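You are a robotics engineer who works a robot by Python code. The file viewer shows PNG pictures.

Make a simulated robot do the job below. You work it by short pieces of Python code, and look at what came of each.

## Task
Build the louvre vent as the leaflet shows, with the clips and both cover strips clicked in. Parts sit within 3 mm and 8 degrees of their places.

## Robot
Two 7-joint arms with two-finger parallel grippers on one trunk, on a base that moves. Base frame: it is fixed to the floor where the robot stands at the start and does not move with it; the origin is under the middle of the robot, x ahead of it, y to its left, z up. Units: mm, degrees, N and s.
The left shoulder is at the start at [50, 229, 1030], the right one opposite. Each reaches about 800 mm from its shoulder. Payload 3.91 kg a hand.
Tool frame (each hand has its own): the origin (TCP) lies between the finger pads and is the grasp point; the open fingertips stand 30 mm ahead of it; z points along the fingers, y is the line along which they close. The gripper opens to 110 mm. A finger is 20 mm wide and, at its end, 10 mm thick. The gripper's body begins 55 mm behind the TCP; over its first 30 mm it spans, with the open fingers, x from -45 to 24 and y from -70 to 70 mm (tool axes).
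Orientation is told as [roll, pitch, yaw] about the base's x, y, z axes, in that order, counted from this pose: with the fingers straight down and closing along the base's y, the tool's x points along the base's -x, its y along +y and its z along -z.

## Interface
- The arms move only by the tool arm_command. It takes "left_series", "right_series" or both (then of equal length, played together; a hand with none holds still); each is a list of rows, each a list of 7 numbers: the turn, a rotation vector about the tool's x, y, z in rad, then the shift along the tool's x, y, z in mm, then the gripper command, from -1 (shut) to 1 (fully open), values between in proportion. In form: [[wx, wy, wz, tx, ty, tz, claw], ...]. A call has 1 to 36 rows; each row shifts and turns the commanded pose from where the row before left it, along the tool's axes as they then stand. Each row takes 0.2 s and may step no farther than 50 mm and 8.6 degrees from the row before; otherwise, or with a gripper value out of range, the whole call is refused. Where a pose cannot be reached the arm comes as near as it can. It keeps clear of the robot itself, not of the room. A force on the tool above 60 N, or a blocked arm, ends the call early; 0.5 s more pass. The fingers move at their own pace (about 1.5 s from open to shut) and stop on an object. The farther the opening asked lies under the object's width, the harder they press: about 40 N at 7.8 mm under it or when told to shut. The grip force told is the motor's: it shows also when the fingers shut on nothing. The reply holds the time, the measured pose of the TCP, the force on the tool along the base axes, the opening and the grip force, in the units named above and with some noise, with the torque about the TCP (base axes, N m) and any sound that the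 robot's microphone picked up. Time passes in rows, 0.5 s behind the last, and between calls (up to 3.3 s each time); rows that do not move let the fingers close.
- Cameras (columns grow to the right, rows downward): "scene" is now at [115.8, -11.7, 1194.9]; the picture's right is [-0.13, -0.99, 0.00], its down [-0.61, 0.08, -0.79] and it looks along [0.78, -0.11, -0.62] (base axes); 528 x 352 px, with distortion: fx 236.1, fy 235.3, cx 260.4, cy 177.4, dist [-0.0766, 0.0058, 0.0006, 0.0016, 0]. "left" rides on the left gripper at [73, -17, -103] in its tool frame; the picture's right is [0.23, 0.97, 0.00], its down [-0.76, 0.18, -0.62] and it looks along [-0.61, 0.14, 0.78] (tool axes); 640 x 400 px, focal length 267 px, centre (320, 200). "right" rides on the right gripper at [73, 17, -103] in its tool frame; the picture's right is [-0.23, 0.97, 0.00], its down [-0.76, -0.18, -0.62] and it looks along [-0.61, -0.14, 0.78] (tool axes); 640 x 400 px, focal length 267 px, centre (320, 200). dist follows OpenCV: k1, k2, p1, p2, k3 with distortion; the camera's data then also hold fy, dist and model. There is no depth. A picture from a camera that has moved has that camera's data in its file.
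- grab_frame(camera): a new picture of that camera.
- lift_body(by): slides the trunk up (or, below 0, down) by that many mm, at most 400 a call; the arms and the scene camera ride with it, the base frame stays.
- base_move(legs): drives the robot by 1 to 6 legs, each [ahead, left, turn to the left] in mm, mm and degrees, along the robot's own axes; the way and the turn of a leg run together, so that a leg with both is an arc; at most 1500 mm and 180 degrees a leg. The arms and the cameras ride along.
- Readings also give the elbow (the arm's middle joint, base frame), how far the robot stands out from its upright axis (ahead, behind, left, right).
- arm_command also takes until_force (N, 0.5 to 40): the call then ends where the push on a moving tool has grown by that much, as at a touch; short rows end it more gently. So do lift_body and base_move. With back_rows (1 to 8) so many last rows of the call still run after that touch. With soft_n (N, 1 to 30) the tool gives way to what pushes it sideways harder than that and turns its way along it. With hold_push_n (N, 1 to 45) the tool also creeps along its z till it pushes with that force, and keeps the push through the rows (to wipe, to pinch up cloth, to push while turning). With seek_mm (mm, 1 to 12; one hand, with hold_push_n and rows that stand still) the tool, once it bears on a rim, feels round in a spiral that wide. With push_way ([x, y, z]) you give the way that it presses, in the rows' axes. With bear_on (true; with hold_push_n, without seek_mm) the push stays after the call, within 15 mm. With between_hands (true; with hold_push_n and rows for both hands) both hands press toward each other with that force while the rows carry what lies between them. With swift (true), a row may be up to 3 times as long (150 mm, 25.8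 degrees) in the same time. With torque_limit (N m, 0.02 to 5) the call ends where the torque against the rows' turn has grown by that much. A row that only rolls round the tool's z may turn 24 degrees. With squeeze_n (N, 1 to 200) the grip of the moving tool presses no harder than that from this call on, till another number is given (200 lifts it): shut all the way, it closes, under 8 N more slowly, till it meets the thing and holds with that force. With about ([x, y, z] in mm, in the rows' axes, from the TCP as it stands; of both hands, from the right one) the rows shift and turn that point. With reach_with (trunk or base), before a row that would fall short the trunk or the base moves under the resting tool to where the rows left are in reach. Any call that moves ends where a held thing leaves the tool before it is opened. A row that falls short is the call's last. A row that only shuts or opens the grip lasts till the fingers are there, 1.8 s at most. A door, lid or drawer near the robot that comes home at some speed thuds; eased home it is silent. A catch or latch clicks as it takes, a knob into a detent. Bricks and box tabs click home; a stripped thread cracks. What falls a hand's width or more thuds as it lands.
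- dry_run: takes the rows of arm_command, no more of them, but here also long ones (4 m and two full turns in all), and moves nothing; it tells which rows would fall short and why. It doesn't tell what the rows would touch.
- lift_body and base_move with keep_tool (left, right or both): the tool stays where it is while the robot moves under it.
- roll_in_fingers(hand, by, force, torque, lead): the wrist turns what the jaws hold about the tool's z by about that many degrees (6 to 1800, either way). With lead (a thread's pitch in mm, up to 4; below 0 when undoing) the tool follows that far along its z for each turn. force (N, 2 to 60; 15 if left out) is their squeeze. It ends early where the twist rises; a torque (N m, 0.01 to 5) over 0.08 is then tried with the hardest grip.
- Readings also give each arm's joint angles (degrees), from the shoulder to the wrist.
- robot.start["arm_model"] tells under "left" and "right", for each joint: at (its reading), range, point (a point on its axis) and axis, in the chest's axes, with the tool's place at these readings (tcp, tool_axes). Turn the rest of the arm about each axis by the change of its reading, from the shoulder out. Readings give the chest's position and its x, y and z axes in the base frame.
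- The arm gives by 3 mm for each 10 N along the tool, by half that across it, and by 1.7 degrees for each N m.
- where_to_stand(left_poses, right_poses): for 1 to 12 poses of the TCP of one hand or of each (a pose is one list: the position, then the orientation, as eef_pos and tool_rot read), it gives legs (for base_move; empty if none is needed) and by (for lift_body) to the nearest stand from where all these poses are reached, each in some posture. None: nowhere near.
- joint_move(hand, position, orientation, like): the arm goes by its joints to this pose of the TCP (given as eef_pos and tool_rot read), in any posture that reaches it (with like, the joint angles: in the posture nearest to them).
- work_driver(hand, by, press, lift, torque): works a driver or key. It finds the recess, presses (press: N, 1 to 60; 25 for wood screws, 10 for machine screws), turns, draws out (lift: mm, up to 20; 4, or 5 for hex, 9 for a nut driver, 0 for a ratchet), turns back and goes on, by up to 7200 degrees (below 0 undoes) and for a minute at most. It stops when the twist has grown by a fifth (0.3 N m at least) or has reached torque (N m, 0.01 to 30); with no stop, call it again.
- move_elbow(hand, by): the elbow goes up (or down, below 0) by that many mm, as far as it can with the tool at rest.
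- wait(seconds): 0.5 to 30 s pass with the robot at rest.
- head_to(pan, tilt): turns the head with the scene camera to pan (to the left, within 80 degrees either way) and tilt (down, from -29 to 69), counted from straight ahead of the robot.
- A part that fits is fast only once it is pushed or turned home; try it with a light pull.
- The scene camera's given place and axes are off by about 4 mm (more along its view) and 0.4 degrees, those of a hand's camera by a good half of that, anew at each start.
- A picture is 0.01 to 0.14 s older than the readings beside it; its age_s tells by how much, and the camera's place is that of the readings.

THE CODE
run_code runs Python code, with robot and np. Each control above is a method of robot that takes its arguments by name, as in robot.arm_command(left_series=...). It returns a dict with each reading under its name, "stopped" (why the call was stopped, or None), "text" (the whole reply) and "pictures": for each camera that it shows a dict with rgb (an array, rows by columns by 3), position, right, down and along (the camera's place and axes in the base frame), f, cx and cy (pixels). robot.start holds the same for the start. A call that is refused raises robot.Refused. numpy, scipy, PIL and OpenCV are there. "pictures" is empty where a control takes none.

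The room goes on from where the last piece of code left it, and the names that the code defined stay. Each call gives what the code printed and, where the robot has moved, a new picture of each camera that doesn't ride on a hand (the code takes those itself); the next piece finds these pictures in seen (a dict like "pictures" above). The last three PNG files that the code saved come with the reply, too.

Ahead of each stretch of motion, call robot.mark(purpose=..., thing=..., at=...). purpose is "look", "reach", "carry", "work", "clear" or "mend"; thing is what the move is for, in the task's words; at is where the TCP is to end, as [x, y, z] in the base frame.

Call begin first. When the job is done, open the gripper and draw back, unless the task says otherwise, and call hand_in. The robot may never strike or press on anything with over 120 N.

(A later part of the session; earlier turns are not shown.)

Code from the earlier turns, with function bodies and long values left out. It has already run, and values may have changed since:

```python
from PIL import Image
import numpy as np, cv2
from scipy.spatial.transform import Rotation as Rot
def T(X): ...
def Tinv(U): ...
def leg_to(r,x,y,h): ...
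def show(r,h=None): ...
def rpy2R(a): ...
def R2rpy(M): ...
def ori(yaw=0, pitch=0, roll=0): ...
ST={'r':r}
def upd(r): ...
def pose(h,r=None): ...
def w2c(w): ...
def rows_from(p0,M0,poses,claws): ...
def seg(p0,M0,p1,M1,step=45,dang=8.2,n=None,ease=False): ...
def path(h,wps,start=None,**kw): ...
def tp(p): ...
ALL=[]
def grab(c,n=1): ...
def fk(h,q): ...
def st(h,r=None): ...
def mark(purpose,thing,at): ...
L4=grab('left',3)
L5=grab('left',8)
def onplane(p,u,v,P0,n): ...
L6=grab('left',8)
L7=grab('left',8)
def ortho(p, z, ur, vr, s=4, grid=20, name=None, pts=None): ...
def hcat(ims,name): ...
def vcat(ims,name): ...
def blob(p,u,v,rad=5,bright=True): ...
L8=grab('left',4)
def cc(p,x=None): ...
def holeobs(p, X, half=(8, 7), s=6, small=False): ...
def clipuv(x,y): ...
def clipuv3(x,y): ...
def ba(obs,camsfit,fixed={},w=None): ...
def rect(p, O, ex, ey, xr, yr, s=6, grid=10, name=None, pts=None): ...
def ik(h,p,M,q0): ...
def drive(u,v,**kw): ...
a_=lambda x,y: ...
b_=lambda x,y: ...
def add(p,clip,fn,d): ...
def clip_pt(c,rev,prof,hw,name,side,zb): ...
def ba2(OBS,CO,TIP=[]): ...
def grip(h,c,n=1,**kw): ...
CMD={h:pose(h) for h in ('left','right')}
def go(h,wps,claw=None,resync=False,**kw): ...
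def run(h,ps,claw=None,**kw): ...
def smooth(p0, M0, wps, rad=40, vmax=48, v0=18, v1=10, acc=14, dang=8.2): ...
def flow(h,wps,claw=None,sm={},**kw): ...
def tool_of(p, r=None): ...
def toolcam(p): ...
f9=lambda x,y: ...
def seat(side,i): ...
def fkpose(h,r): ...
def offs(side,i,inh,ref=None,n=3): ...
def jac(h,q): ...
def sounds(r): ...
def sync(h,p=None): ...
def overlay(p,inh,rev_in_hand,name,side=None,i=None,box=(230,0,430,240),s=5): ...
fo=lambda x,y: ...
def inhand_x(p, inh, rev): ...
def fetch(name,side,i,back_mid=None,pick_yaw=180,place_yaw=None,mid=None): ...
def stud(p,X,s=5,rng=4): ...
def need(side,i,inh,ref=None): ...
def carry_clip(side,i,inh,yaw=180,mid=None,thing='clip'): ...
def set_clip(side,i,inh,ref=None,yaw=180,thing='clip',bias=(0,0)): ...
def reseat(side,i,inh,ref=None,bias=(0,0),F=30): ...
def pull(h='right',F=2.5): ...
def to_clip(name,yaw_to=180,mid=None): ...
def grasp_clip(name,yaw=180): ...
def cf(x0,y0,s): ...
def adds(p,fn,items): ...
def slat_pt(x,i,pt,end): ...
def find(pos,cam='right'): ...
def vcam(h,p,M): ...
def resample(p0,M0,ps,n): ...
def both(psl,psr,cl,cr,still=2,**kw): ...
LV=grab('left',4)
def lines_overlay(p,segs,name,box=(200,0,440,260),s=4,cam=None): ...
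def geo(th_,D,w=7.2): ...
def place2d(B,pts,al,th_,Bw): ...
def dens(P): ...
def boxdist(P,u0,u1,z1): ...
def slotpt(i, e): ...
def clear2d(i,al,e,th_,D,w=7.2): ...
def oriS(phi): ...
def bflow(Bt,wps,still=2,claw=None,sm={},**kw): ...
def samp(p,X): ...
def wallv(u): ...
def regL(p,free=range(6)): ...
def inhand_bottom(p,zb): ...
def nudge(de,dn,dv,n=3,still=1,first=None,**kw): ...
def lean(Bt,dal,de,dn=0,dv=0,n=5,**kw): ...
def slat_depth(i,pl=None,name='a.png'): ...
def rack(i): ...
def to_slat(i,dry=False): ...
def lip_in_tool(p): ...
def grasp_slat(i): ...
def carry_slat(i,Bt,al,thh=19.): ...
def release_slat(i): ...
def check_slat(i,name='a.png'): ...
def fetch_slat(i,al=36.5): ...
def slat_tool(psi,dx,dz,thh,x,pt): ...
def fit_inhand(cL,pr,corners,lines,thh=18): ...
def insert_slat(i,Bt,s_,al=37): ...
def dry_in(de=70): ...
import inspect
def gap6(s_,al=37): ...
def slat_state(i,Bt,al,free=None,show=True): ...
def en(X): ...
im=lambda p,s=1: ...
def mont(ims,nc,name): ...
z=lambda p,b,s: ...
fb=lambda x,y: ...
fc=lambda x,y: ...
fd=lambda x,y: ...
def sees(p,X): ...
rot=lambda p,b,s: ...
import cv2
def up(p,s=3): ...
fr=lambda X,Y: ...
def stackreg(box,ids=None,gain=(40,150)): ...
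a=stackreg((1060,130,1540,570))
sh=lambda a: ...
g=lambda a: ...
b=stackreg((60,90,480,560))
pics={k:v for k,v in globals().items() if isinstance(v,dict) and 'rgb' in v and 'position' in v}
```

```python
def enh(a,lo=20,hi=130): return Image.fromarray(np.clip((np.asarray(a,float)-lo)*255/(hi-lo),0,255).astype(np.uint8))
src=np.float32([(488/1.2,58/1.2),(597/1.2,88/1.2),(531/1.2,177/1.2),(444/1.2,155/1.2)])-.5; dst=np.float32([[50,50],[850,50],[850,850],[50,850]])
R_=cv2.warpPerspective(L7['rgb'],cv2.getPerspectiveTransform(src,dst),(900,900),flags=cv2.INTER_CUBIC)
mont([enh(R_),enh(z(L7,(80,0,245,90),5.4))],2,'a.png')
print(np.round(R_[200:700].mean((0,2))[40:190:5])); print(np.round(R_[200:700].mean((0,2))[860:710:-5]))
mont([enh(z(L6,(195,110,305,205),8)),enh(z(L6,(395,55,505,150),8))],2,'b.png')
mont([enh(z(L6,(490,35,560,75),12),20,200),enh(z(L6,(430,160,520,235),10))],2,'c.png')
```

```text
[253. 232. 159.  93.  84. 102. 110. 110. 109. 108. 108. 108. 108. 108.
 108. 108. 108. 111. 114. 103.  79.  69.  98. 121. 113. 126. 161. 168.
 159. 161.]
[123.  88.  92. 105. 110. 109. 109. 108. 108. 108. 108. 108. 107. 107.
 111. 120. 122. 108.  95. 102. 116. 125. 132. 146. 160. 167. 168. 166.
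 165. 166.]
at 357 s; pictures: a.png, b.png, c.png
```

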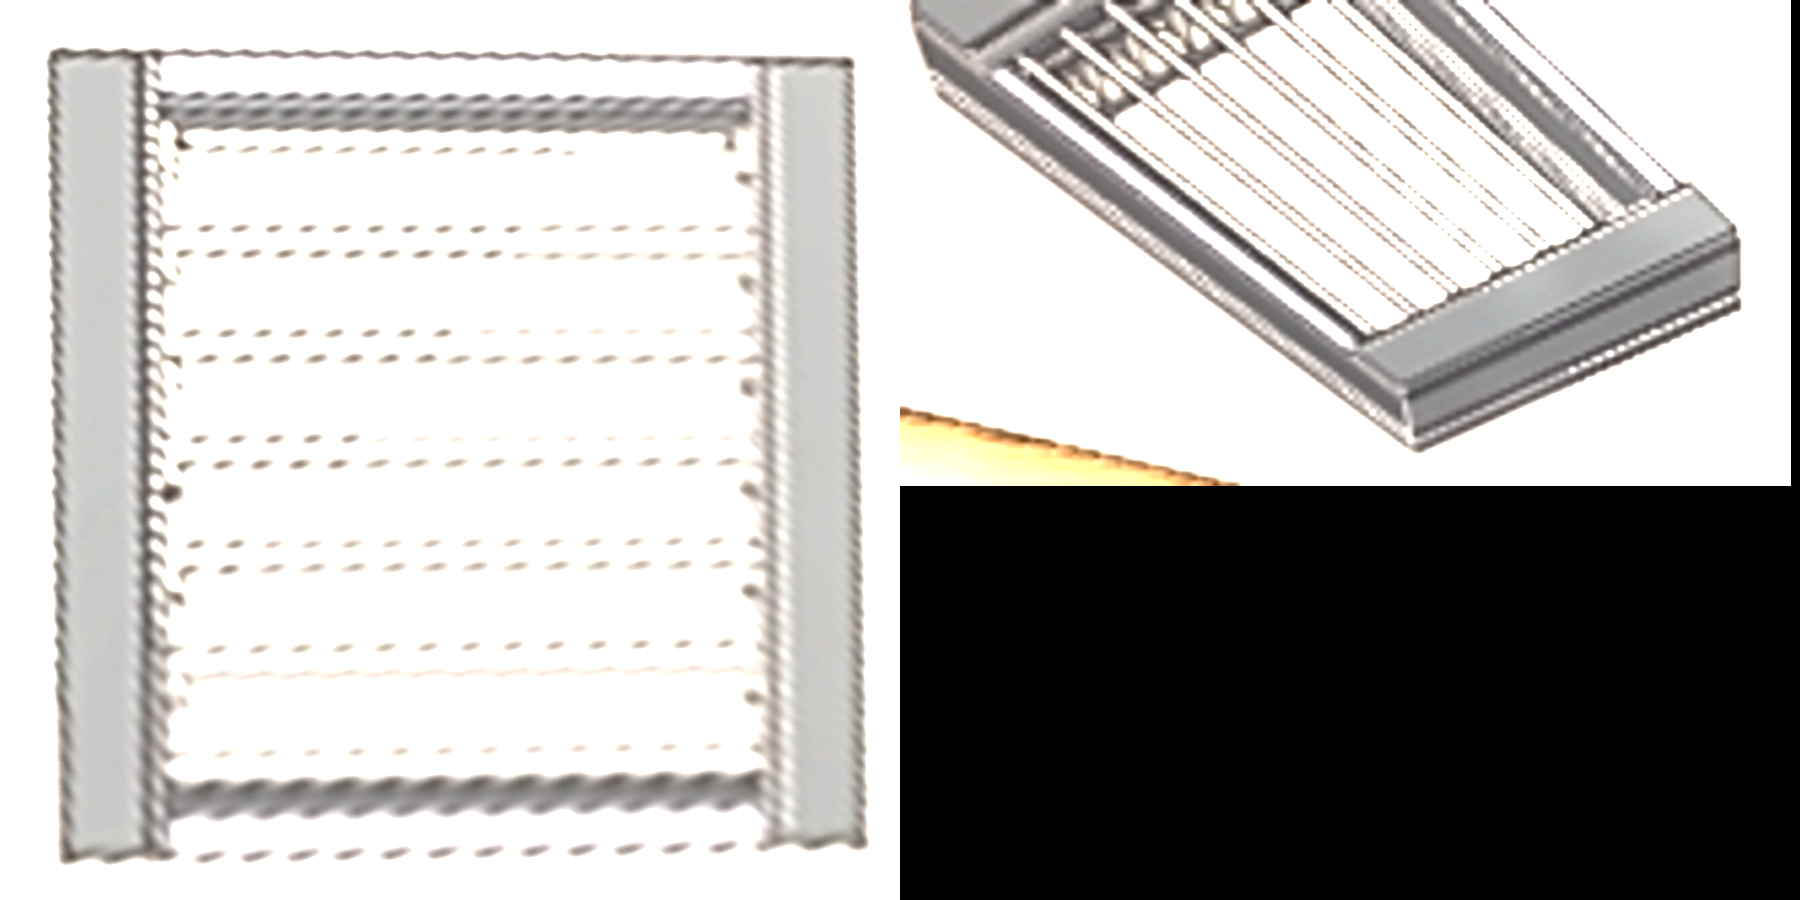

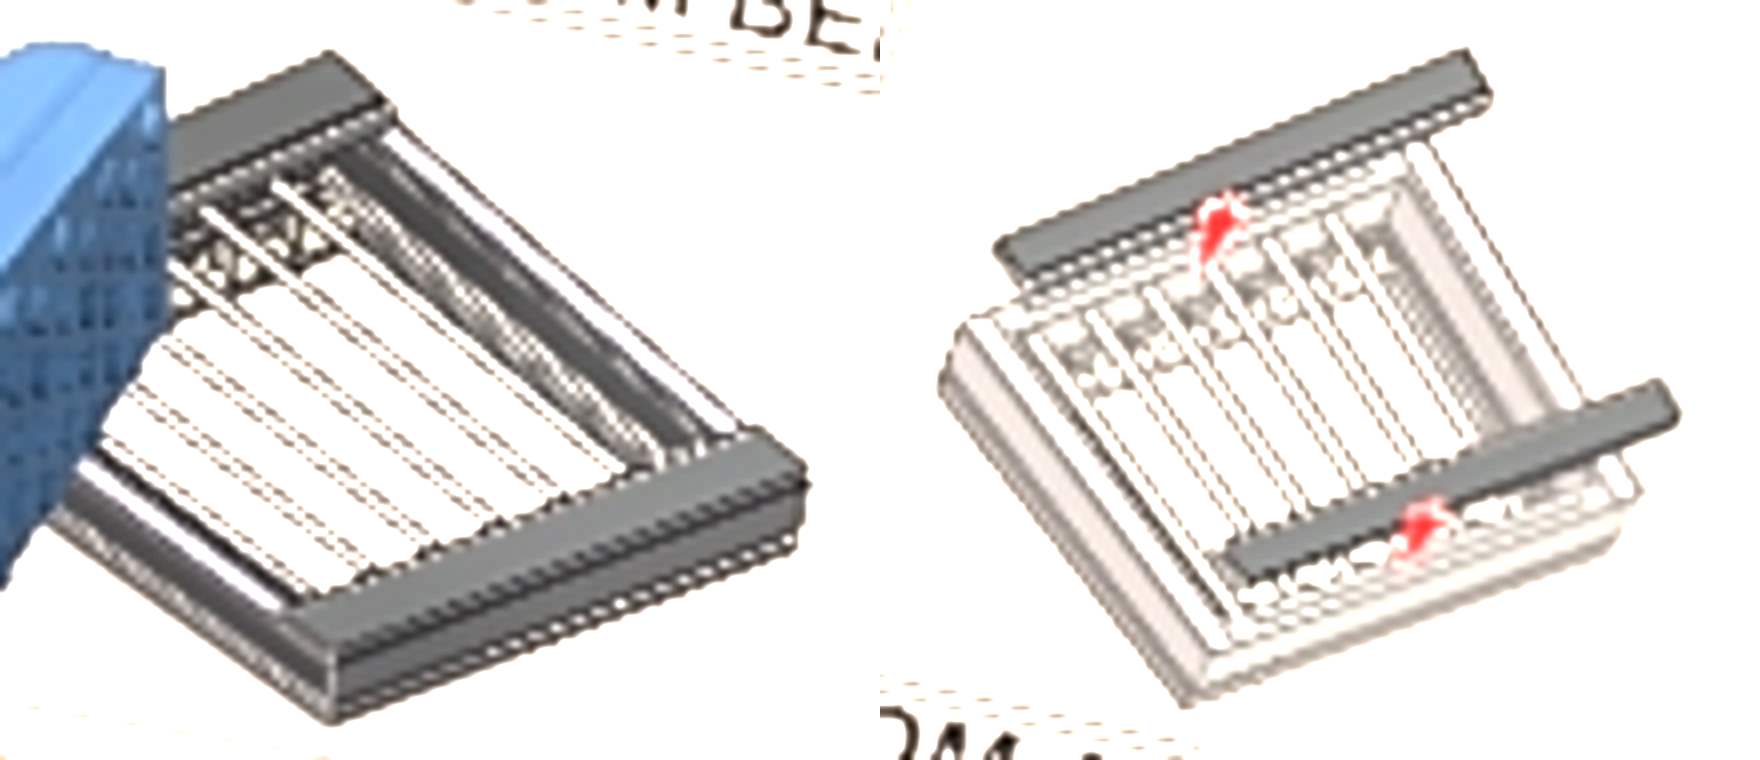

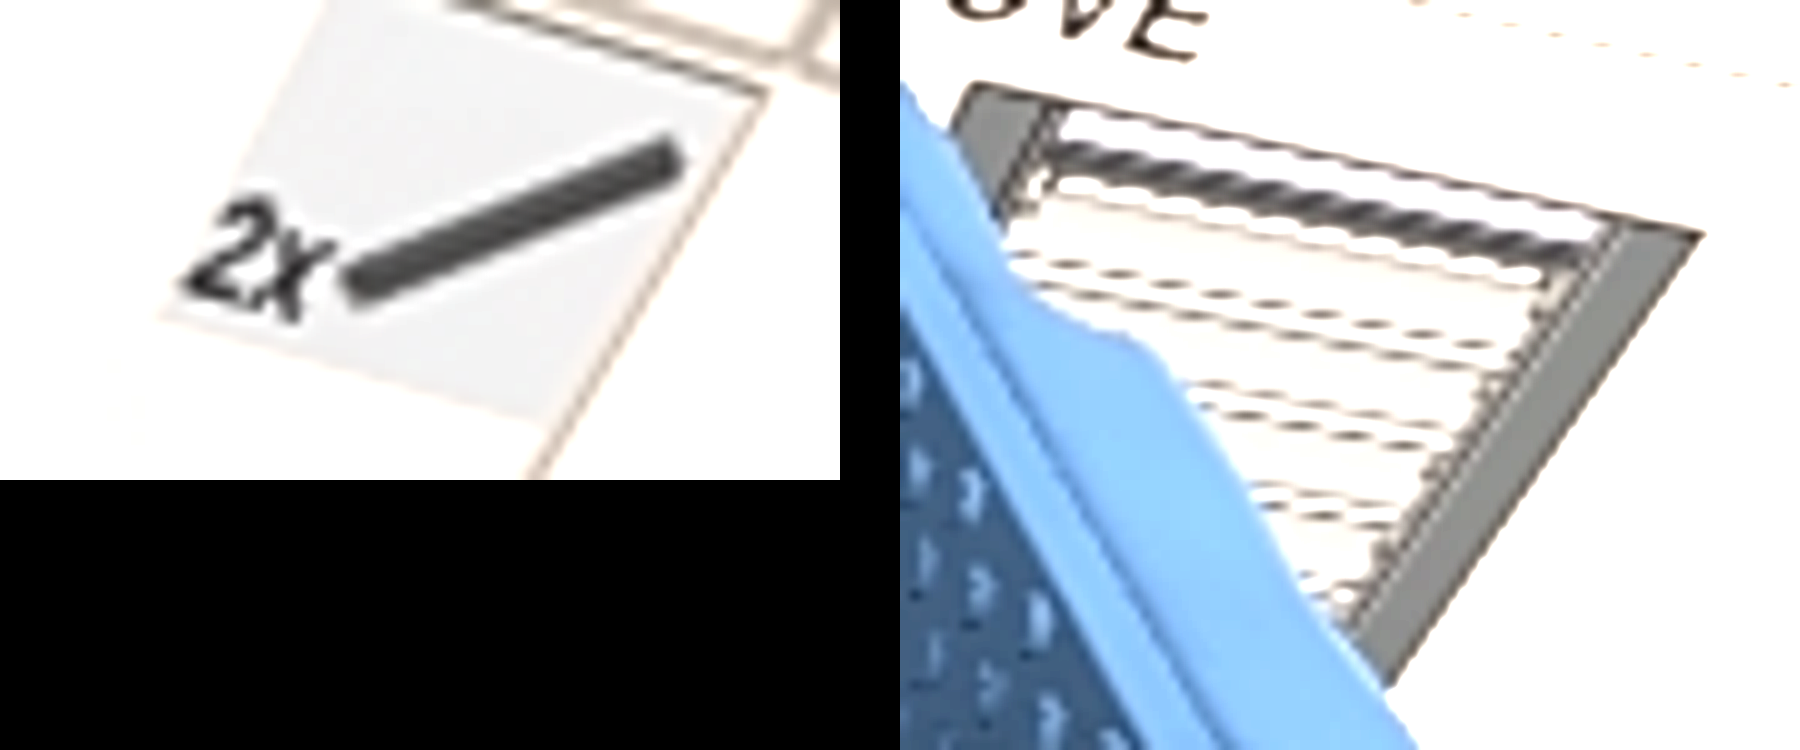

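```python
def edges_v(c,u,vr,z,du=(-3,0,3)):
    v=np.arange(vr[0],vr[1],.1)
    g=np.mean([samp(c,np.stack([np.full_like(v,u+d),v,np.full_like(v,z)],1)) for d in du],0)
    return v,g
c=cc(LV)
for u in (950,1000,1015):
    v,g=edges_v(c,u,(170,260),860.5); gr=np.gradient(g)*10
    from scipy.signal import find_peaks
    k,_=find_peaks(abs(gr),height=6); print(u,[(round(v[i],1),round(gr[i])) for i in k])
c=cc(L4)
for u in (775,810):
    v,g=edges_v(c,u,(180,275),860.5); gr=np.gradient(g)*10
    k,_=find_peaks(abs(gr),height=4); print(u,[(round(v[i],1),round(gr[i])) for i in k])
c=cc(ALL[101])
for u in (790,840,900):
    v,g=edges_v(c,u,(-850,-765),860.5); gr=np.gradient(g)*10
    k,_=find_peaks(abs(gr),height=8); print(u,[(round(v[i],1),round(gr[i])) for i in k])
print(ST['r']['text'])
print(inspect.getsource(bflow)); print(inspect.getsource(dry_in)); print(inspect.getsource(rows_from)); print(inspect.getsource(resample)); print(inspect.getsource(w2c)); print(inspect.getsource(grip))
```

```text
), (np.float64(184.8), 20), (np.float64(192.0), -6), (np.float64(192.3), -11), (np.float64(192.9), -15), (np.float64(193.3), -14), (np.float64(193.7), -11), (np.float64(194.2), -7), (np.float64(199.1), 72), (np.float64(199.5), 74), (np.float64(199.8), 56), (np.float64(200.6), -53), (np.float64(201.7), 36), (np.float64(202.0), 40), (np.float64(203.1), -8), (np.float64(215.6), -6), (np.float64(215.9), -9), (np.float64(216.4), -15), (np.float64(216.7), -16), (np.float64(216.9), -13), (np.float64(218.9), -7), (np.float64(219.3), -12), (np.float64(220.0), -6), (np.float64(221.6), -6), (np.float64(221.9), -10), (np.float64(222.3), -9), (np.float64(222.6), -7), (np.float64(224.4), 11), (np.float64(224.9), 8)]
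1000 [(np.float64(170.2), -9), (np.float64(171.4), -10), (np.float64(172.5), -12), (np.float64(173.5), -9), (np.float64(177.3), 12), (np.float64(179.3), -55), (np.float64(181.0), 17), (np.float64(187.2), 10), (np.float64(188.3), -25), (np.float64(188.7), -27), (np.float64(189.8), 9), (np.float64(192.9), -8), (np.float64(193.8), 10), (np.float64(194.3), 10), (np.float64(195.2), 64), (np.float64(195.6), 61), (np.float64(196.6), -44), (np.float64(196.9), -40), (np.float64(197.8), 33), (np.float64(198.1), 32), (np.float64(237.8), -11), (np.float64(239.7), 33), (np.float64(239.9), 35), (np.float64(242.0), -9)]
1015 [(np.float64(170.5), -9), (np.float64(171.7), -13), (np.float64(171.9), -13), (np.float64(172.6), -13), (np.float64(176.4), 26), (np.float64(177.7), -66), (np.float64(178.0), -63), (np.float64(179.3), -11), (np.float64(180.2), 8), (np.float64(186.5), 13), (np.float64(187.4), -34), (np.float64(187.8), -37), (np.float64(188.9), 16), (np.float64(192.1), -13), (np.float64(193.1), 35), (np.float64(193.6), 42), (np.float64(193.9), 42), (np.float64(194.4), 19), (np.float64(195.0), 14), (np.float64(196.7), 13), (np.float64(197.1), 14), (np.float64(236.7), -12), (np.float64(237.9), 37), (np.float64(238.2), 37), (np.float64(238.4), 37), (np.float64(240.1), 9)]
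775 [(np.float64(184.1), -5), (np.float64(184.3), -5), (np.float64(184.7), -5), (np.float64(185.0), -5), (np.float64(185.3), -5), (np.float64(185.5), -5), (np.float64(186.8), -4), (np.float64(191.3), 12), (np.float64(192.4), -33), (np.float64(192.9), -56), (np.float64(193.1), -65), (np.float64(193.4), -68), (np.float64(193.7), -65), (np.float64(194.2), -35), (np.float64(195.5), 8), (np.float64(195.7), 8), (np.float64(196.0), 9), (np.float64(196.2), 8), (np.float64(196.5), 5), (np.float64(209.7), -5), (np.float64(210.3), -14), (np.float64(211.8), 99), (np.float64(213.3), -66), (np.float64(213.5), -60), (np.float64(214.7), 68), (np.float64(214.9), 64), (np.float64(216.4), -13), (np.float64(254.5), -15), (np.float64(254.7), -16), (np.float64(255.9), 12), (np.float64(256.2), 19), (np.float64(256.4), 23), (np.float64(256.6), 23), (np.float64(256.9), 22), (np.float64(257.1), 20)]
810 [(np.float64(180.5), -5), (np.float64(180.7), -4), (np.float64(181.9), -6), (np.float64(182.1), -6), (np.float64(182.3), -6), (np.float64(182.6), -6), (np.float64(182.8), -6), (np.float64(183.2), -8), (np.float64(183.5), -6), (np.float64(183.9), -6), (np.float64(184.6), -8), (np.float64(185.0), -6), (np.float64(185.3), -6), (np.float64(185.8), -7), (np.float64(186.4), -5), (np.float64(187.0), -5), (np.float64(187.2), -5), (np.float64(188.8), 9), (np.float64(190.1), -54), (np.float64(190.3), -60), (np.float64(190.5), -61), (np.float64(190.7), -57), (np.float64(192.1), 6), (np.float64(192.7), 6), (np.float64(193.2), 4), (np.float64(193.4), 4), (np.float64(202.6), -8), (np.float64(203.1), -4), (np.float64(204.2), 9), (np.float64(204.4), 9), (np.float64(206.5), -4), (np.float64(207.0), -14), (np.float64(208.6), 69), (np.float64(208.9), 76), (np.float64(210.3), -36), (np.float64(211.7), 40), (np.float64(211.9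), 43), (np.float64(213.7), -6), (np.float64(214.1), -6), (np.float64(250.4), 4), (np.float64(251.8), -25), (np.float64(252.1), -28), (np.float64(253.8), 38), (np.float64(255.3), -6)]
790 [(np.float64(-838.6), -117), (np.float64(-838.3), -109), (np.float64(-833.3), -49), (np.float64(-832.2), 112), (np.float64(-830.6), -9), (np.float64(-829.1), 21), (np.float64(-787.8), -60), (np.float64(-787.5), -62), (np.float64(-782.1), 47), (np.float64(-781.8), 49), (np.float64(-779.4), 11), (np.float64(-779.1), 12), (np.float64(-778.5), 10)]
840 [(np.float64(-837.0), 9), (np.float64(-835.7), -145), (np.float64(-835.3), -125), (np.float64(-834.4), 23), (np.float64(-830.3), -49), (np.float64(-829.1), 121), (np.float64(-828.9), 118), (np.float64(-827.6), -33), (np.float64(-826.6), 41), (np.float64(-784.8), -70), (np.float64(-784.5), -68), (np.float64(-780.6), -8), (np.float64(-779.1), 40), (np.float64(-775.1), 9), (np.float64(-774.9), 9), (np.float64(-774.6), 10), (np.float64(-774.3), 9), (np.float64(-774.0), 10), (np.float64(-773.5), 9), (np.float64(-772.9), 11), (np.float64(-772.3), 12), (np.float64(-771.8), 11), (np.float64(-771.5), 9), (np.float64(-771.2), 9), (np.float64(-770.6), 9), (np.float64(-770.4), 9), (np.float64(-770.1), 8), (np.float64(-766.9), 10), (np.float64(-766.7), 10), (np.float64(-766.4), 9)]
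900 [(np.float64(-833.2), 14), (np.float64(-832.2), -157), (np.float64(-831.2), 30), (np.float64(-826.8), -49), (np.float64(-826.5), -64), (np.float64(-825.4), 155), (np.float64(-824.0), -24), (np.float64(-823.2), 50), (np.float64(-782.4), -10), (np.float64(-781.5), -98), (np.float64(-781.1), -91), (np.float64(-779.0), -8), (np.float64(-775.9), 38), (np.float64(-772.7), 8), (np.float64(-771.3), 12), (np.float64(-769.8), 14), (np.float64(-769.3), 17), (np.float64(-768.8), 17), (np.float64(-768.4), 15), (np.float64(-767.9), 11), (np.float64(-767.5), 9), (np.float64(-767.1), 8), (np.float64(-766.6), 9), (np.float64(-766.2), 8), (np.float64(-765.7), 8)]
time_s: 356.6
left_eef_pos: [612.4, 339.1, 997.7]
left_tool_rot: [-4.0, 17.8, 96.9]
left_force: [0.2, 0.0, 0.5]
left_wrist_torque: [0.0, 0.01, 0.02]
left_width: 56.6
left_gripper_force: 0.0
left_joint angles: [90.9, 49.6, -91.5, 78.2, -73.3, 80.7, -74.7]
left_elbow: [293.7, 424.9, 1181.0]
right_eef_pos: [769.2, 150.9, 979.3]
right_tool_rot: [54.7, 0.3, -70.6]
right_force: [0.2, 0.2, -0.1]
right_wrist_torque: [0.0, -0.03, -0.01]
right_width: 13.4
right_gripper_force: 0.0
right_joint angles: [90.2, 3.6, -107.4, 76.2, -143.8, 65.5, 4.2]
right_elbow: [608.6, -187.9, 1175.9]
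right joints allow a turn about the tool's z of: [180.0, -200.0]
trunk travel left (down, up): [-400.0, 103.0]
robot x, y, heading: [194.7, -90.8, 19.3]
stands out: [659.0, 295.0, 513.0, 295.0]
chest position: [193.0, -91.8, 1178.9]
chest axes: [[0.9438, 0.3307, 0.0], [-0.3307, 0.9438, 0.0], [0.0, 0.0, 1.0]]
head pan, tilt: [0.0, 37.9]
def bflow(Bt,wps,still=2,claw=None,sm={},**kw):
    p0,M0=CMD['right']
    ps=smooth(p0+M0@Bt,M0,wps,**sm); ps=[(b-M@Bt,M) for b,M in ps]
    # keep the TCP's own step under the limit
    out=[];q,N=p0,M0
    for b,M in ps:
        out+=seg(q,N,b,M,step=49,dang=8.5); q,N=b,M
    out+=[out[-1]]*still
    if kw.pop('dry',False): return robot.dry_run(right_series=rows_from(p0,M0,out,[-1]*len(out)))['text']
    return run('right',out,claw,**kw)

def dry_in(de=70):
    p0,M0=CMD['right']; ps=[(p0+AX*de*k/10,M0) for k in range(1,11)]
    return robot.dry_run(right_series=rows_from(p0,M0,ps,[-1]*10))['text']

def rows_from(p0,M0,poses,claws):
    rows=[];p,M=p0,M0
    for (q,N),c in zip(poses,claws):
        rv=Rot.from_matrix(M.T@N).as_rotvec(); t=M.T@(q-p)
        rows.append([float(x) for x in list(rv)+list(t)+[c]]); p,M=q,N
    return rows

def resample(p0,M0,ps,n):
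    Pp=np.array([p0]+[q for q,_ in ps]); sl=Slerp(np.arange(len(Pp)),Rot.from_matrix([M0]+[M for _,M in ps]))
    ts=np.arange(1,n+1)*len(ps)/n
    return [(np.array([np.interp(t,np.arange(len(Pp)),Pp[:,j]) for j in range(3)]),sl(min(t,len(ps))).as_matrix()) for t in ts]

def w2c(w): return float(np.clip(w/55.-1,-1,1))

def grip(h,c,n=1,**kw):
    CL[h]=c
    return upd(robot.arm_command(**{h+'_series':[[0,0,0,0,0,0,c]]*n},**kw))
at 357 s; pictures: none, as the robot has not moved
```

```python
SLc=np.array([966.,216.8,855.]); SLy=-4.1; SRc=np.array([842.,-809.8,855.]); SRy=3.3
def oriT(yaw,tilt):
    # lean about the closing axis; tilt>0: fingers point along +u turned by the yaw offset from 180
    return Rot.from_euler('z',yaw-180,degrees=True).as_matrix()@ori(180,tilt)
def dry(h,ps,start=None):
    p0,M0=CMD[h]
    return robot.dry_run(**{h+'_series':rows_from(p0,M0,ps,[0]*len(ps))})['text']
b0=T(list(ST['r']['robot x, y, heading'][:2])+[0]); print(b0)
sh_=np.array([290,-5,0])-b0
for t in (10,15,20):
    M=oriT(180+SLy,t); q=SLc-M[:,2]*27-sh_
    print(t,np.round(q),dry('left',[(q+[0,0,130],M),(q,M),(np.array([720.5,69.7,946.5])-M[:,2]*27-sh_+[0,0,10],oriT(180,t))]))
shr=np.array([290,-324,0])-b0
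M=oriT(180+SRy,0); q=SRc-M[:,2]*27-shr
print(np.round(q),dry('right',[(np.array([740,-200,1060.]),ori(250,20)),(q+[0,0,130],M),(q,M)]))
print(CMD)
```

```text
[ 153.22 -150.58    0.  ]
10 [825.  72. 882.] left hand would fall short: row 3 (row 3: the arm would meet the other arm; short by 187.0 mm and 2.0 degrees; the last pose is in reach with the trunk moved by 50.0 mm; with reach_with the robot looks for a place from which the rows are in reach)
15 [822.  72. 881.] left hand would fall short: row 3 (row 3: the arm would meet the other arm; short by 105.0 mm and 1.0 degrees; another posture of the arm reaches the last pose; with reach_with the robot looks for a place from which the rows are in reach)
20 [820.  72. 880.] left hand would fall short: row 3 (row 3: the arm would meet the other arm; short by 105.0 mm and 1.0 degrees; another posture of the arm reaches the last pose; with reach_with the robot looks for a place from which the rows are in reach)
[ 705. -636.  882.] every row is in reach
{'left': (array([693.55, 115.44, 998.88]), array([[-0.21, -0.98,  0.  ],
       [-0.93,  0.2 , -0.31],
       [ 0.3 , -0.06, -0.95]])), 'right': (array([ 777.5 , -117.32,  978.32]), array([[ 0.  ,  0.57,  0.82],
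       [ 1.  , -0.  , -0.  ],
       [ 0.  ,  0.82, -0.57]]))}
at 357 s; pictures: scene
```

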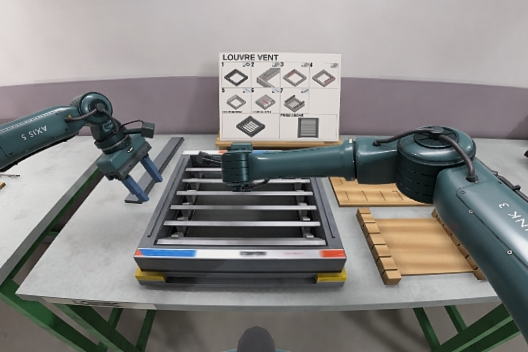

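```python
TL=12.
ML=oriT(180+SLy,TL); qL=SLc-ML[:,2]*27
print(dry('left',[(qL-sh_+[20,0,130],ML),(qL-sh_+[20,0,0],ML)]))
MR=oriT(180+SRy,0); qR=SRc-MR[:,2]*27
hovL=qL-ML[:,2]*0+[-12,0,118]
psl=smooth(*CMD['left'],[((720,110,1012),None,20),(hovL-sh_,ML)])
psr=smooth(*CMD['right'],[((748,-122,1012),CMD['right'][1],25),((722,-380,1050),None,80),(qR-shr+[0,0,120],MR)])
n=max(len(psl),len(psr)); print(len(psl),len(psr))
rl=resample(*CMD['left'],psl,n); rr=resample(*CMD['right'],psr,n)
d=robot.dry_run(left_series=rows_from(*CMD['left'],rl,[0]*n),right_series=rows_from(*CMD['right'],rr,[0]*n))['text']; print(d)
if 'every row' in d:
    mark('reach','cover strip',hovL-sh_)
    r=both(psl,psr,w2c(72),lambda q:w2c(13.5) if q[2]<1005 and q[1]>-200 else w2c(72),still=0); st('left'); st('right')
```

```text
every row is in reach
12 15
every row is in reach
   err left [-2.51 -2.12 -1.61]
   err right [ 2.58  1.6  -1.8 ]
left t 360.1 pos [809.11  69.5  997.8 ] rpy [  0.3  11.9 176.1] F [-0.28  0.1  -0.7 ] tq [-0.02, 0.01, -0.02] w 71.6 gf 0.1 q [95.3, 24.4, -101.2, 50.8, -84.8, 75.2, 22.5] stop None
    left joints allow a turn about the tool's z of: [190.0, -150.0]
    right joints allow a turn about the tool's z of: [170.0, -160.0]
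right t 360.1 pos [ 707.8  -634.78 1000.2 ] rpy [  -0.2   -0.2 -176.4] F [-0.3  -0.85 -0.4 ] tq [0.01, -0.03, 0.01] w 72.0 gf 0.1 q [92.7, 51.5, -92.7, 50.9, -88.2, 90.8, -4.4] stop None
    left joints allow a turn about the tool's z of: [190.0, -150.0]
    right joints allow a turn about the tool's z of: [170.0, -160.0]
at 360 s; pictures: scene
```

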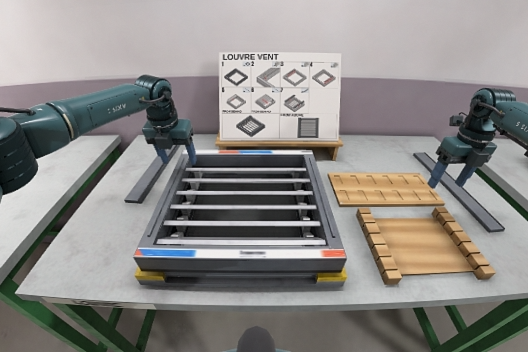

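```python
LR0=grab('left',3); SC0=grab('scene',4); RR0=grab('right',3)
mark('reach','cover strip',hovL)
r=drive(290,-5)
LH=grab('left',3); sync('left',LH); sync('right'); SC1=grab('scene',4)
st('left'); print(ST['r']['stands out'])
mont([im(LR0,1.2),im(LH,1.2),im(RR0,1.2),im(SC1,1.36)],2,'a.png')
ortho(cc(LH),860.5,(860,1120),(150,290),s=4,name='b.png')
```

```text
leg [136.5 145.8   0.2] base [286.99  -7.11   0.  ] 19.8 chest [ 286.36   -6.78 1178.3 ] None
left t 362.1 pos [941.14 219.75 999.8 ] rpy [  0.1  12.  176.3] F [-0.18  0.7   0.5 ] tq [0.03, 0.01, 0.0] w 71.6 gf 0.1 q [95.4, 24.5, -101.2, 51.2, -85.0, 75.0, 22.5] stop None
[732.0, 295.0, 405.0, 540.0]
at 362 s; pictures: scene, a.png, b.png
```

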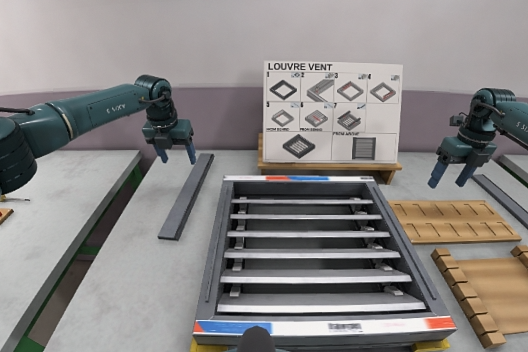

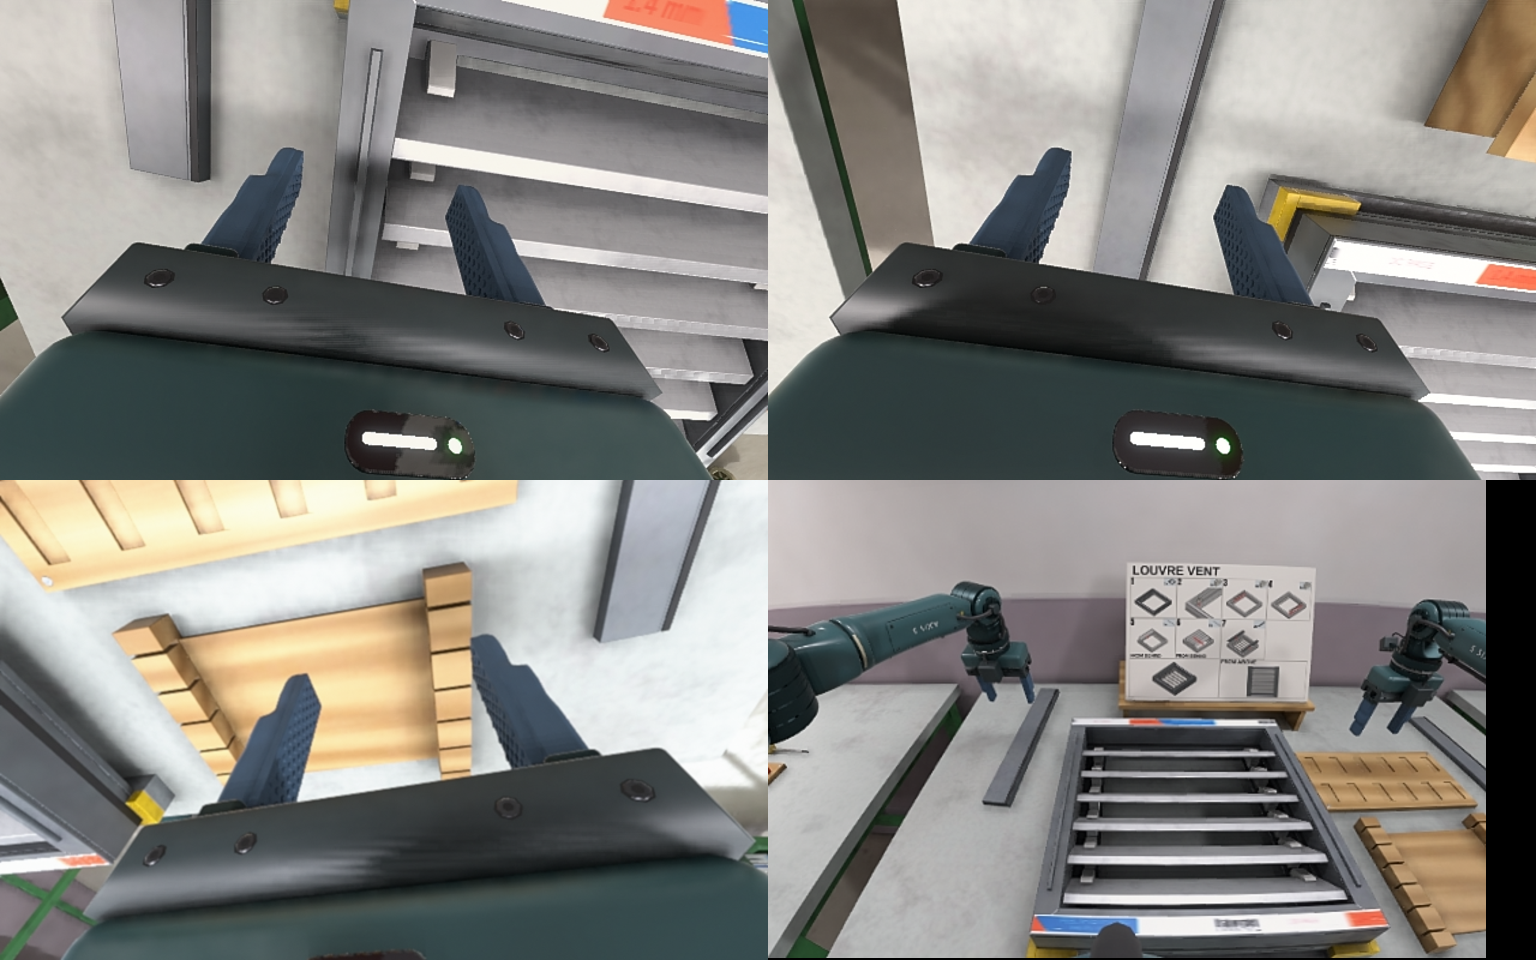

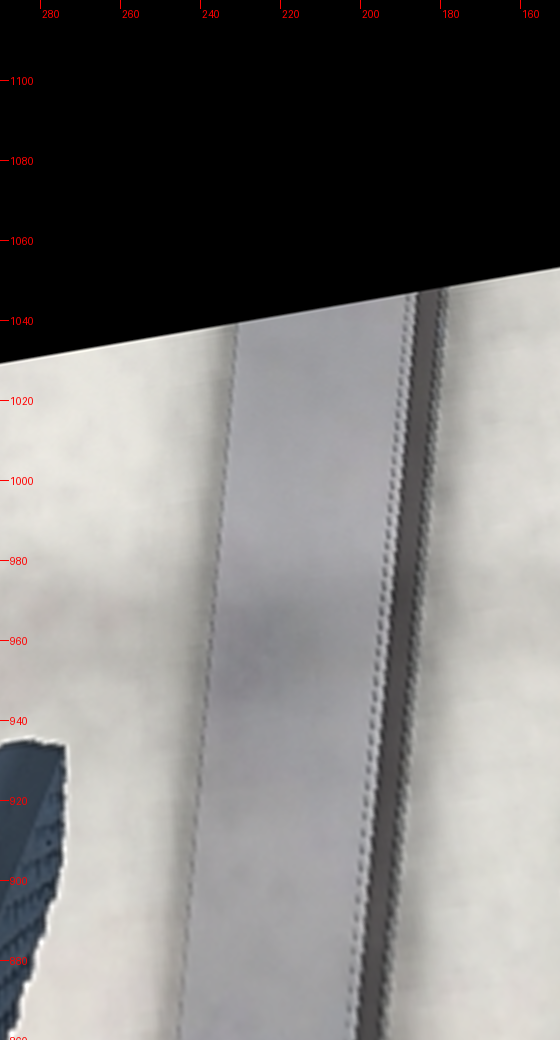

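```python
a_=ortho(cc(LR0),941.5,(760,910),(40,120),s=7,grid=10,pts=[(870.5,79.3),(870.5,94.3),(870.5,64.3)])
b_=ortho(cc(LH),941.5,(800,950),(40,120),s=7,grid=10,pts=[(920.5,94.2),(890.5,64.2)])
c_=ortho(cc(LR0),860.5,(750,900),(180,270),s=7,grid=10)
mont([a_,b_,c_],3,'a.png')
print(cc(LR0)['position'],cc(LH)['position'],tool_of(LH)[0],pose('left')[0])
```

```text
[ 858.4    82.81 1119.13] [ 991.79  232.11 1120.51] [ 942.65  220.82 1000.31] [941.14 219.75 999.8 ]
at 362 s; pictures: a.png
```

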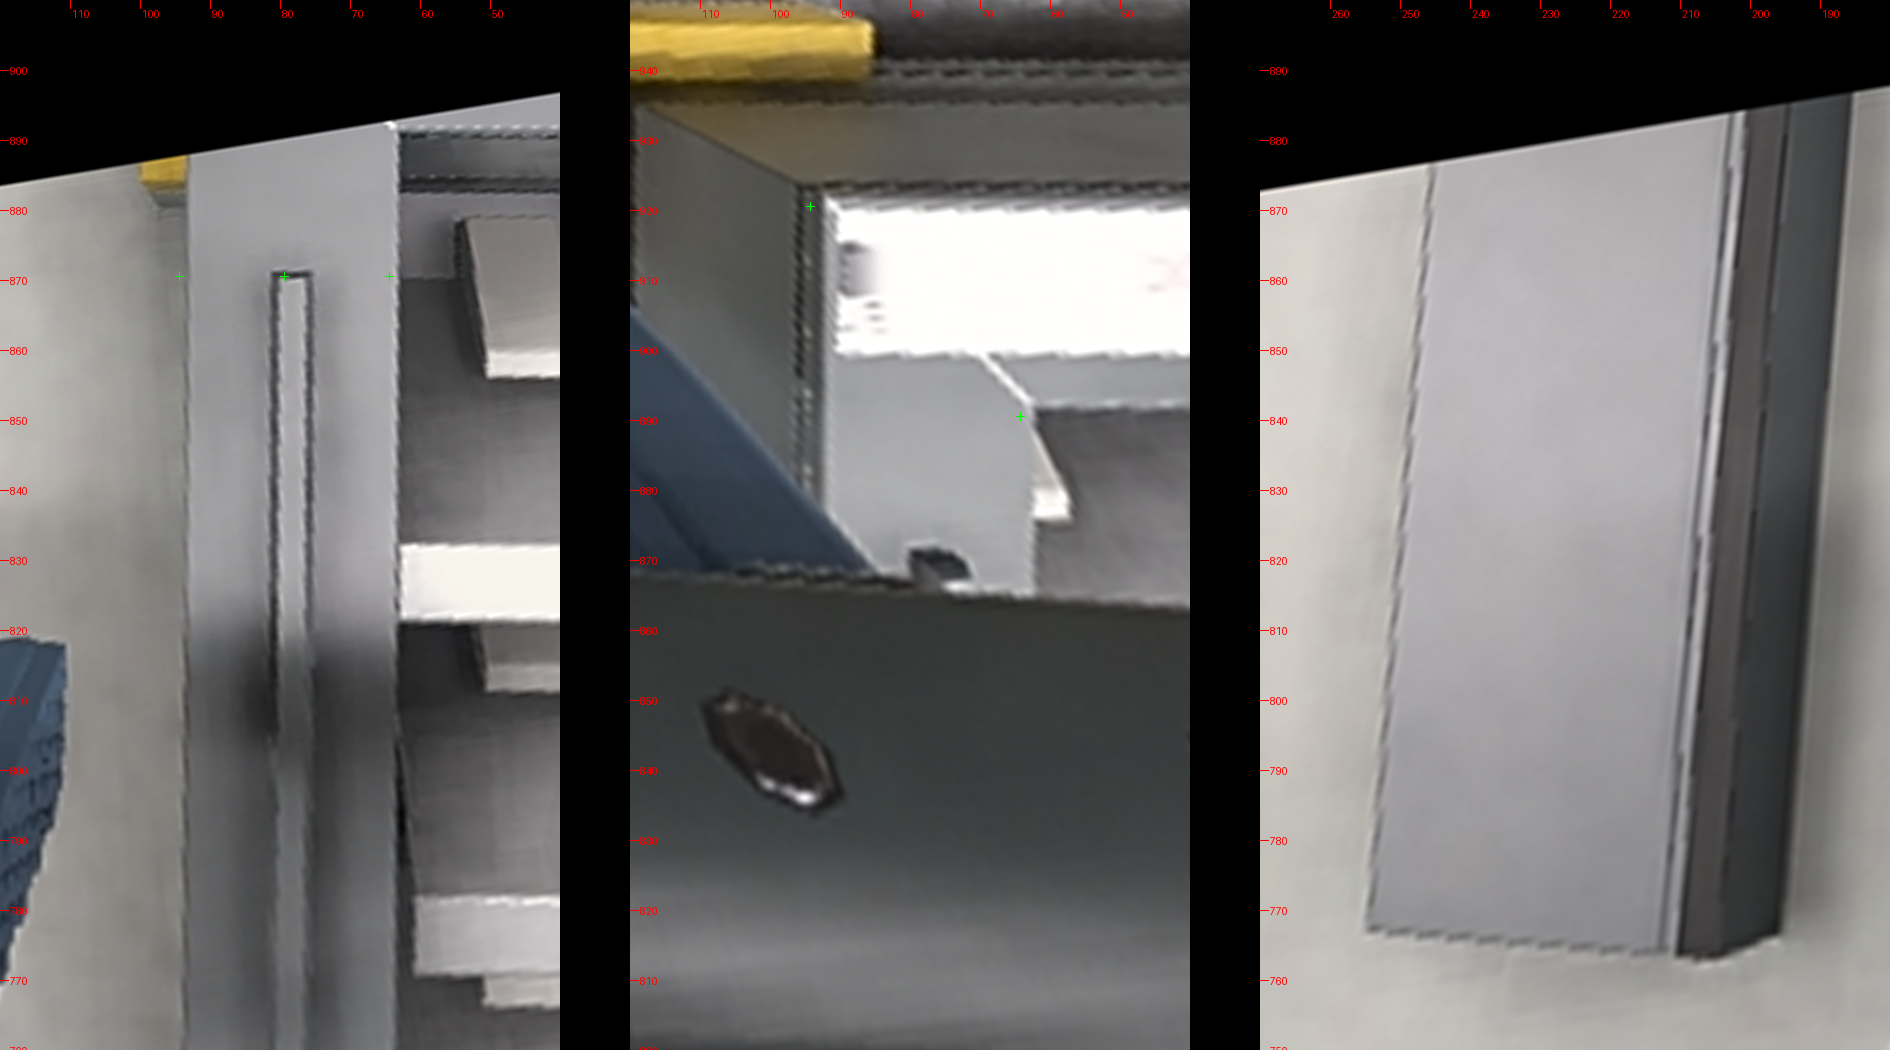

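```python
def edgefit(c,us,vfun,z,sign,w=4,du=(-3,-1.5,0,1.5,3),sig=4):
    from scipy.ndimage import gaussian_filter1d as gf
    o=[]
    for u in us:
        v=np.arange(-w,w,.1)
        g=np.mean([samp(c,np.stack([np.full_like(v,u+d),vfun(u+d)+v,np.full_like(v,z)],1)) for d in du],0)
        gr=sign*gf(g,sig,order=1); k=gr.argmax(); o.append((u,vfun(u)+v[k],gr[k]*10))
    o=np.array(o); m=o[:,2]>.3*np.median(o[:,2])
    um=np.mean(us)
    for it in range(3):
        k=np.polyfit(o[m,0]-um,o[m,1],1); e=o[:,1]-np.polyval(k,o[:,0]-um); m=abs(e)<max(.25,2*e[m].std())
    return (lambda u:np.polyval(k,u-um)),np.degrees(np.arctan(k[0])),e[m].std(),m.mean()
c=cc(LH); us=np.arange(870,1030,8.)
e1=edgefit(c,us,lambda u:237.3-.083*(u-966),860.5,1); e2=edgefit(c,us,lambda u:185-.083*(u-966),850,-1); e3=edgefit(c,us,lambda u:193-.083*(u-966),860.5,1)
for e in (e1,e2,e3): print(e[0](966),e[1:])
SLy=(e1[1]+e2[1]+e3[1])/3; SLc=np.array([966.2,e1[0](966.2)-25.1,855.5]); print(SLy,SLc)
ML=oriT(180+SLy,TL); qL=SLc-ML[:,2]*27; qL[2]=882.5
mark('reach','cover strip',qL)
r=flow('left',[(qL+[-2,0,45],ML,20),(qL+[0,0,11],ML)],w2c(72),sm=dict(vmax=35,v0=12,v1=6,acc=10)); 
st('left')
LG=grab('left',3); c=cc(LG); print(tool_of(LG)[0],qL)
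ortho(c,860.5,(900,1050),(160,270),s=6,grid=10,name='a.png'); im(LG,2).save('b.png')
```

```text
237.62645640819605 (np.float64(-4.70537782261872), np.float64(0.08847408628278357), np.float64(0.9))
182.78547315993367 (np.float64(-4.799778670560907), np.float64(0.08399524981957364), np.float64(0.8))
192.6413533834586 (np.float64(-4.698142705243729), np.float64(0.0381084720121188), np.float64(1.0))
-4.7344330661411185 [966.2  212.51 855.5 ]
   err [ 0.57  1.06 -4.4 ] [-0.08  0.21  0.01]
left t 363.6 pos [961.18 214.03 889.1 ] rpy [  0.1  11.8 175.3] F [-0.63  0.01 -0.3 ] tq [0.02, 0.02, 0.0] w 71.6 gf 0.0 q [83.3, 15.7, -101.0, 34.1, -85.7, 65.9, 14.0] stop None
    left joints allow a turn about the tool's z of: [180.0, -160.0]
[959.61 216.97 890.94] [960.61 212.97 882.5 ]
at 364 s; pictures: scene, a.png, b.png
```

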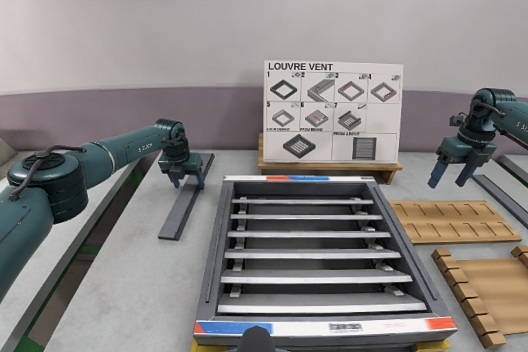

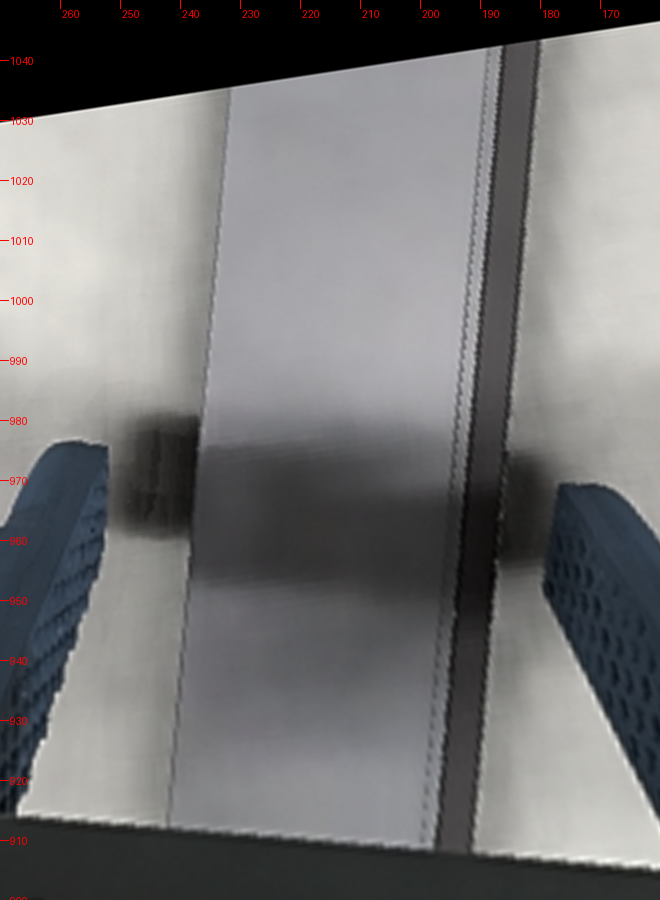

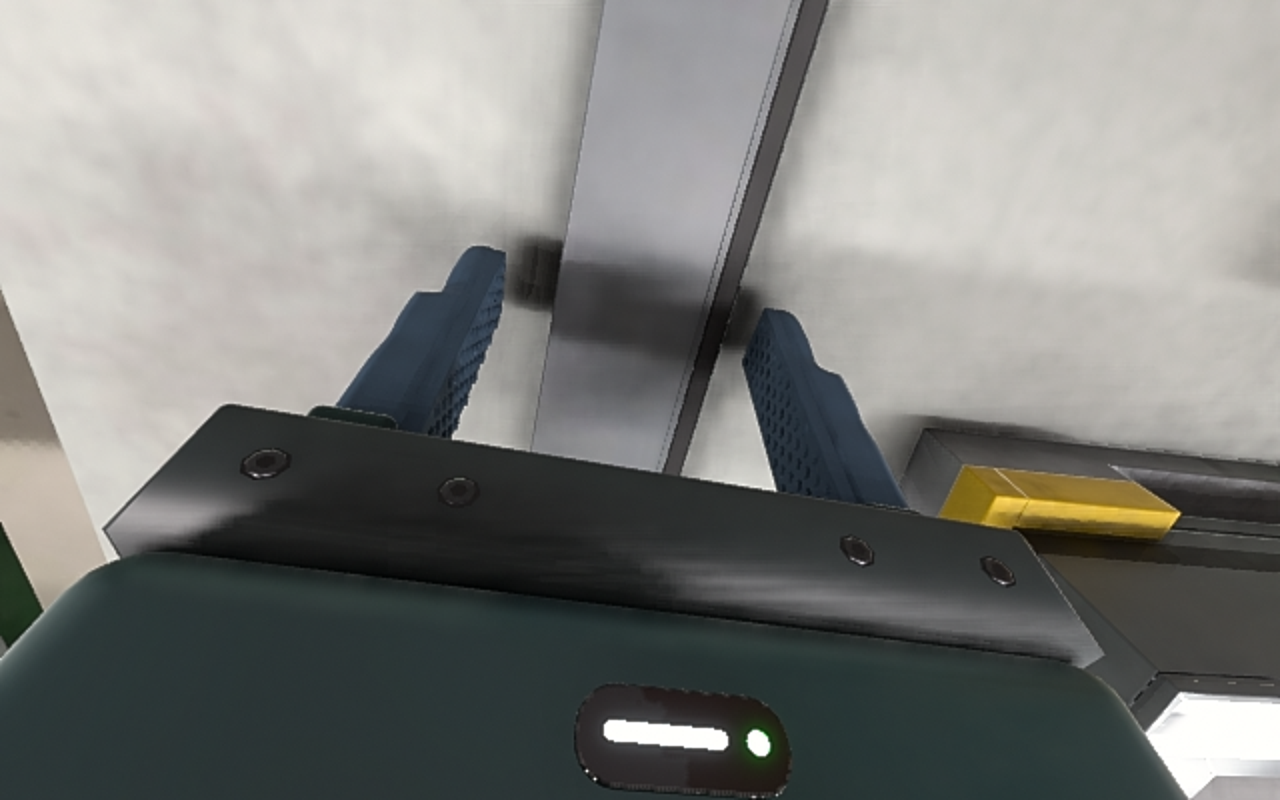

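```python
us=np.r_[np.arange(918,948,5.),np.arange(985,1030,5.)]
f1=edgefit(c,us,lambda u:237.6-.083*(u-966),860.5,1,sig=3); f3=edgefit(c,us,lambda u:193-.083*(u-966),860.5,1,sig=3); f4=edgefit(c,us,lambda u:186.6-.083*(u-966),860.5,-1,sig=3)
for e in (f1,f3,f4): print(e[0](966),e[1:])
print(c['position'],(f1[0](966)-f3[0](966)))
qp,Mp=tool_of(LG); vc=(f1[0](966)+f4[0](966))/2
dv=vc-(qp+Mp[:,2]*27)[1]; print('dv',dv, 'yaw now',np.degrees(np.arctan2(Mp[1,0],Mp[0,0])))
r=upd(robot.wait(seconds=.5)) if False else None
LG2=grab('left',1); print(tool_of(LG2)[0],pose('left')[0])
```

```text
238.0497919556172 (np.float64(-4.681529821717278), np.float64(0.04398125099635314), np.float64(1.0))
192.87959583424583 (np.float64(-4.783406882794791), np.float64(0.03575582987354178), np.float64(1.0))
186.4222053921211 (np.float64(-4.840770825589691), np.float64(0.042274384125844174), np.float64(1.0))
[1009.17  227.69 1011.02] 45.17019612137136
dv -4.188705117568674 yaw now -4.850806456948078
[959.61 216.97 890.94] [961.18 214.03 889.1 ]
at 364 s; pictures: none, as the robot has not moved
```

```python
p0,M0=CMD['left']
ps=[(p0+np.array([0,-3.2,-6.5])*[1,min(1,k/2),k/3],M0) for k in (1,2,3)]
r=run('left',ps+[ps[-1]],w2c(62),until_force=3); st('left')
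LG3=grab('left',2); print(tool_of(LG3)[0])
if not r['stopped']:
    r=grip('left',-1); st('left')
LG4=grab('left',3); print(tool_of(LG4)[0])
mont([z(LG3,(180,0,480,250),2.8),z(LG4,(180,0,480,250),2.8)],2,'a.png')
```

```text
err [-1.53  1.92 -0.9 ] [-0.09  0.11  0.01]
left t 364.8 pos [959.08 211.7  886.1 ] rpy [  0.1  11.9 175.3] F [-0.26 -0.12  0.8 ] tq [-0.02, 0.01, -0.04] w 61.8 gf 0.0 q [82.9, 15.5, -101.2, 34.3, -85.9, 65.5, 14.6] stop None
    left joints allow a turn about the tool's z of: [180.0, -150.0]
[960.14 212.44 887.28]
left t 365.8 pos [959.75 210.61 887.9 ] rpy [  0.5  11.9 175.7] F [-0.55  0.83  3.1 ] tq [-0.09, 0.1, 0.01] w 50.5 gf 40.0 q [83.1, 15.6, -101.0, 34.3, -85.6, 65.6, 14.7] stop None
    left joints allow a turn about the tool's z of: [180.0, -150.0]
[959.65 212.64 889.28]
at 366 s; pictures: scene, a.png
```

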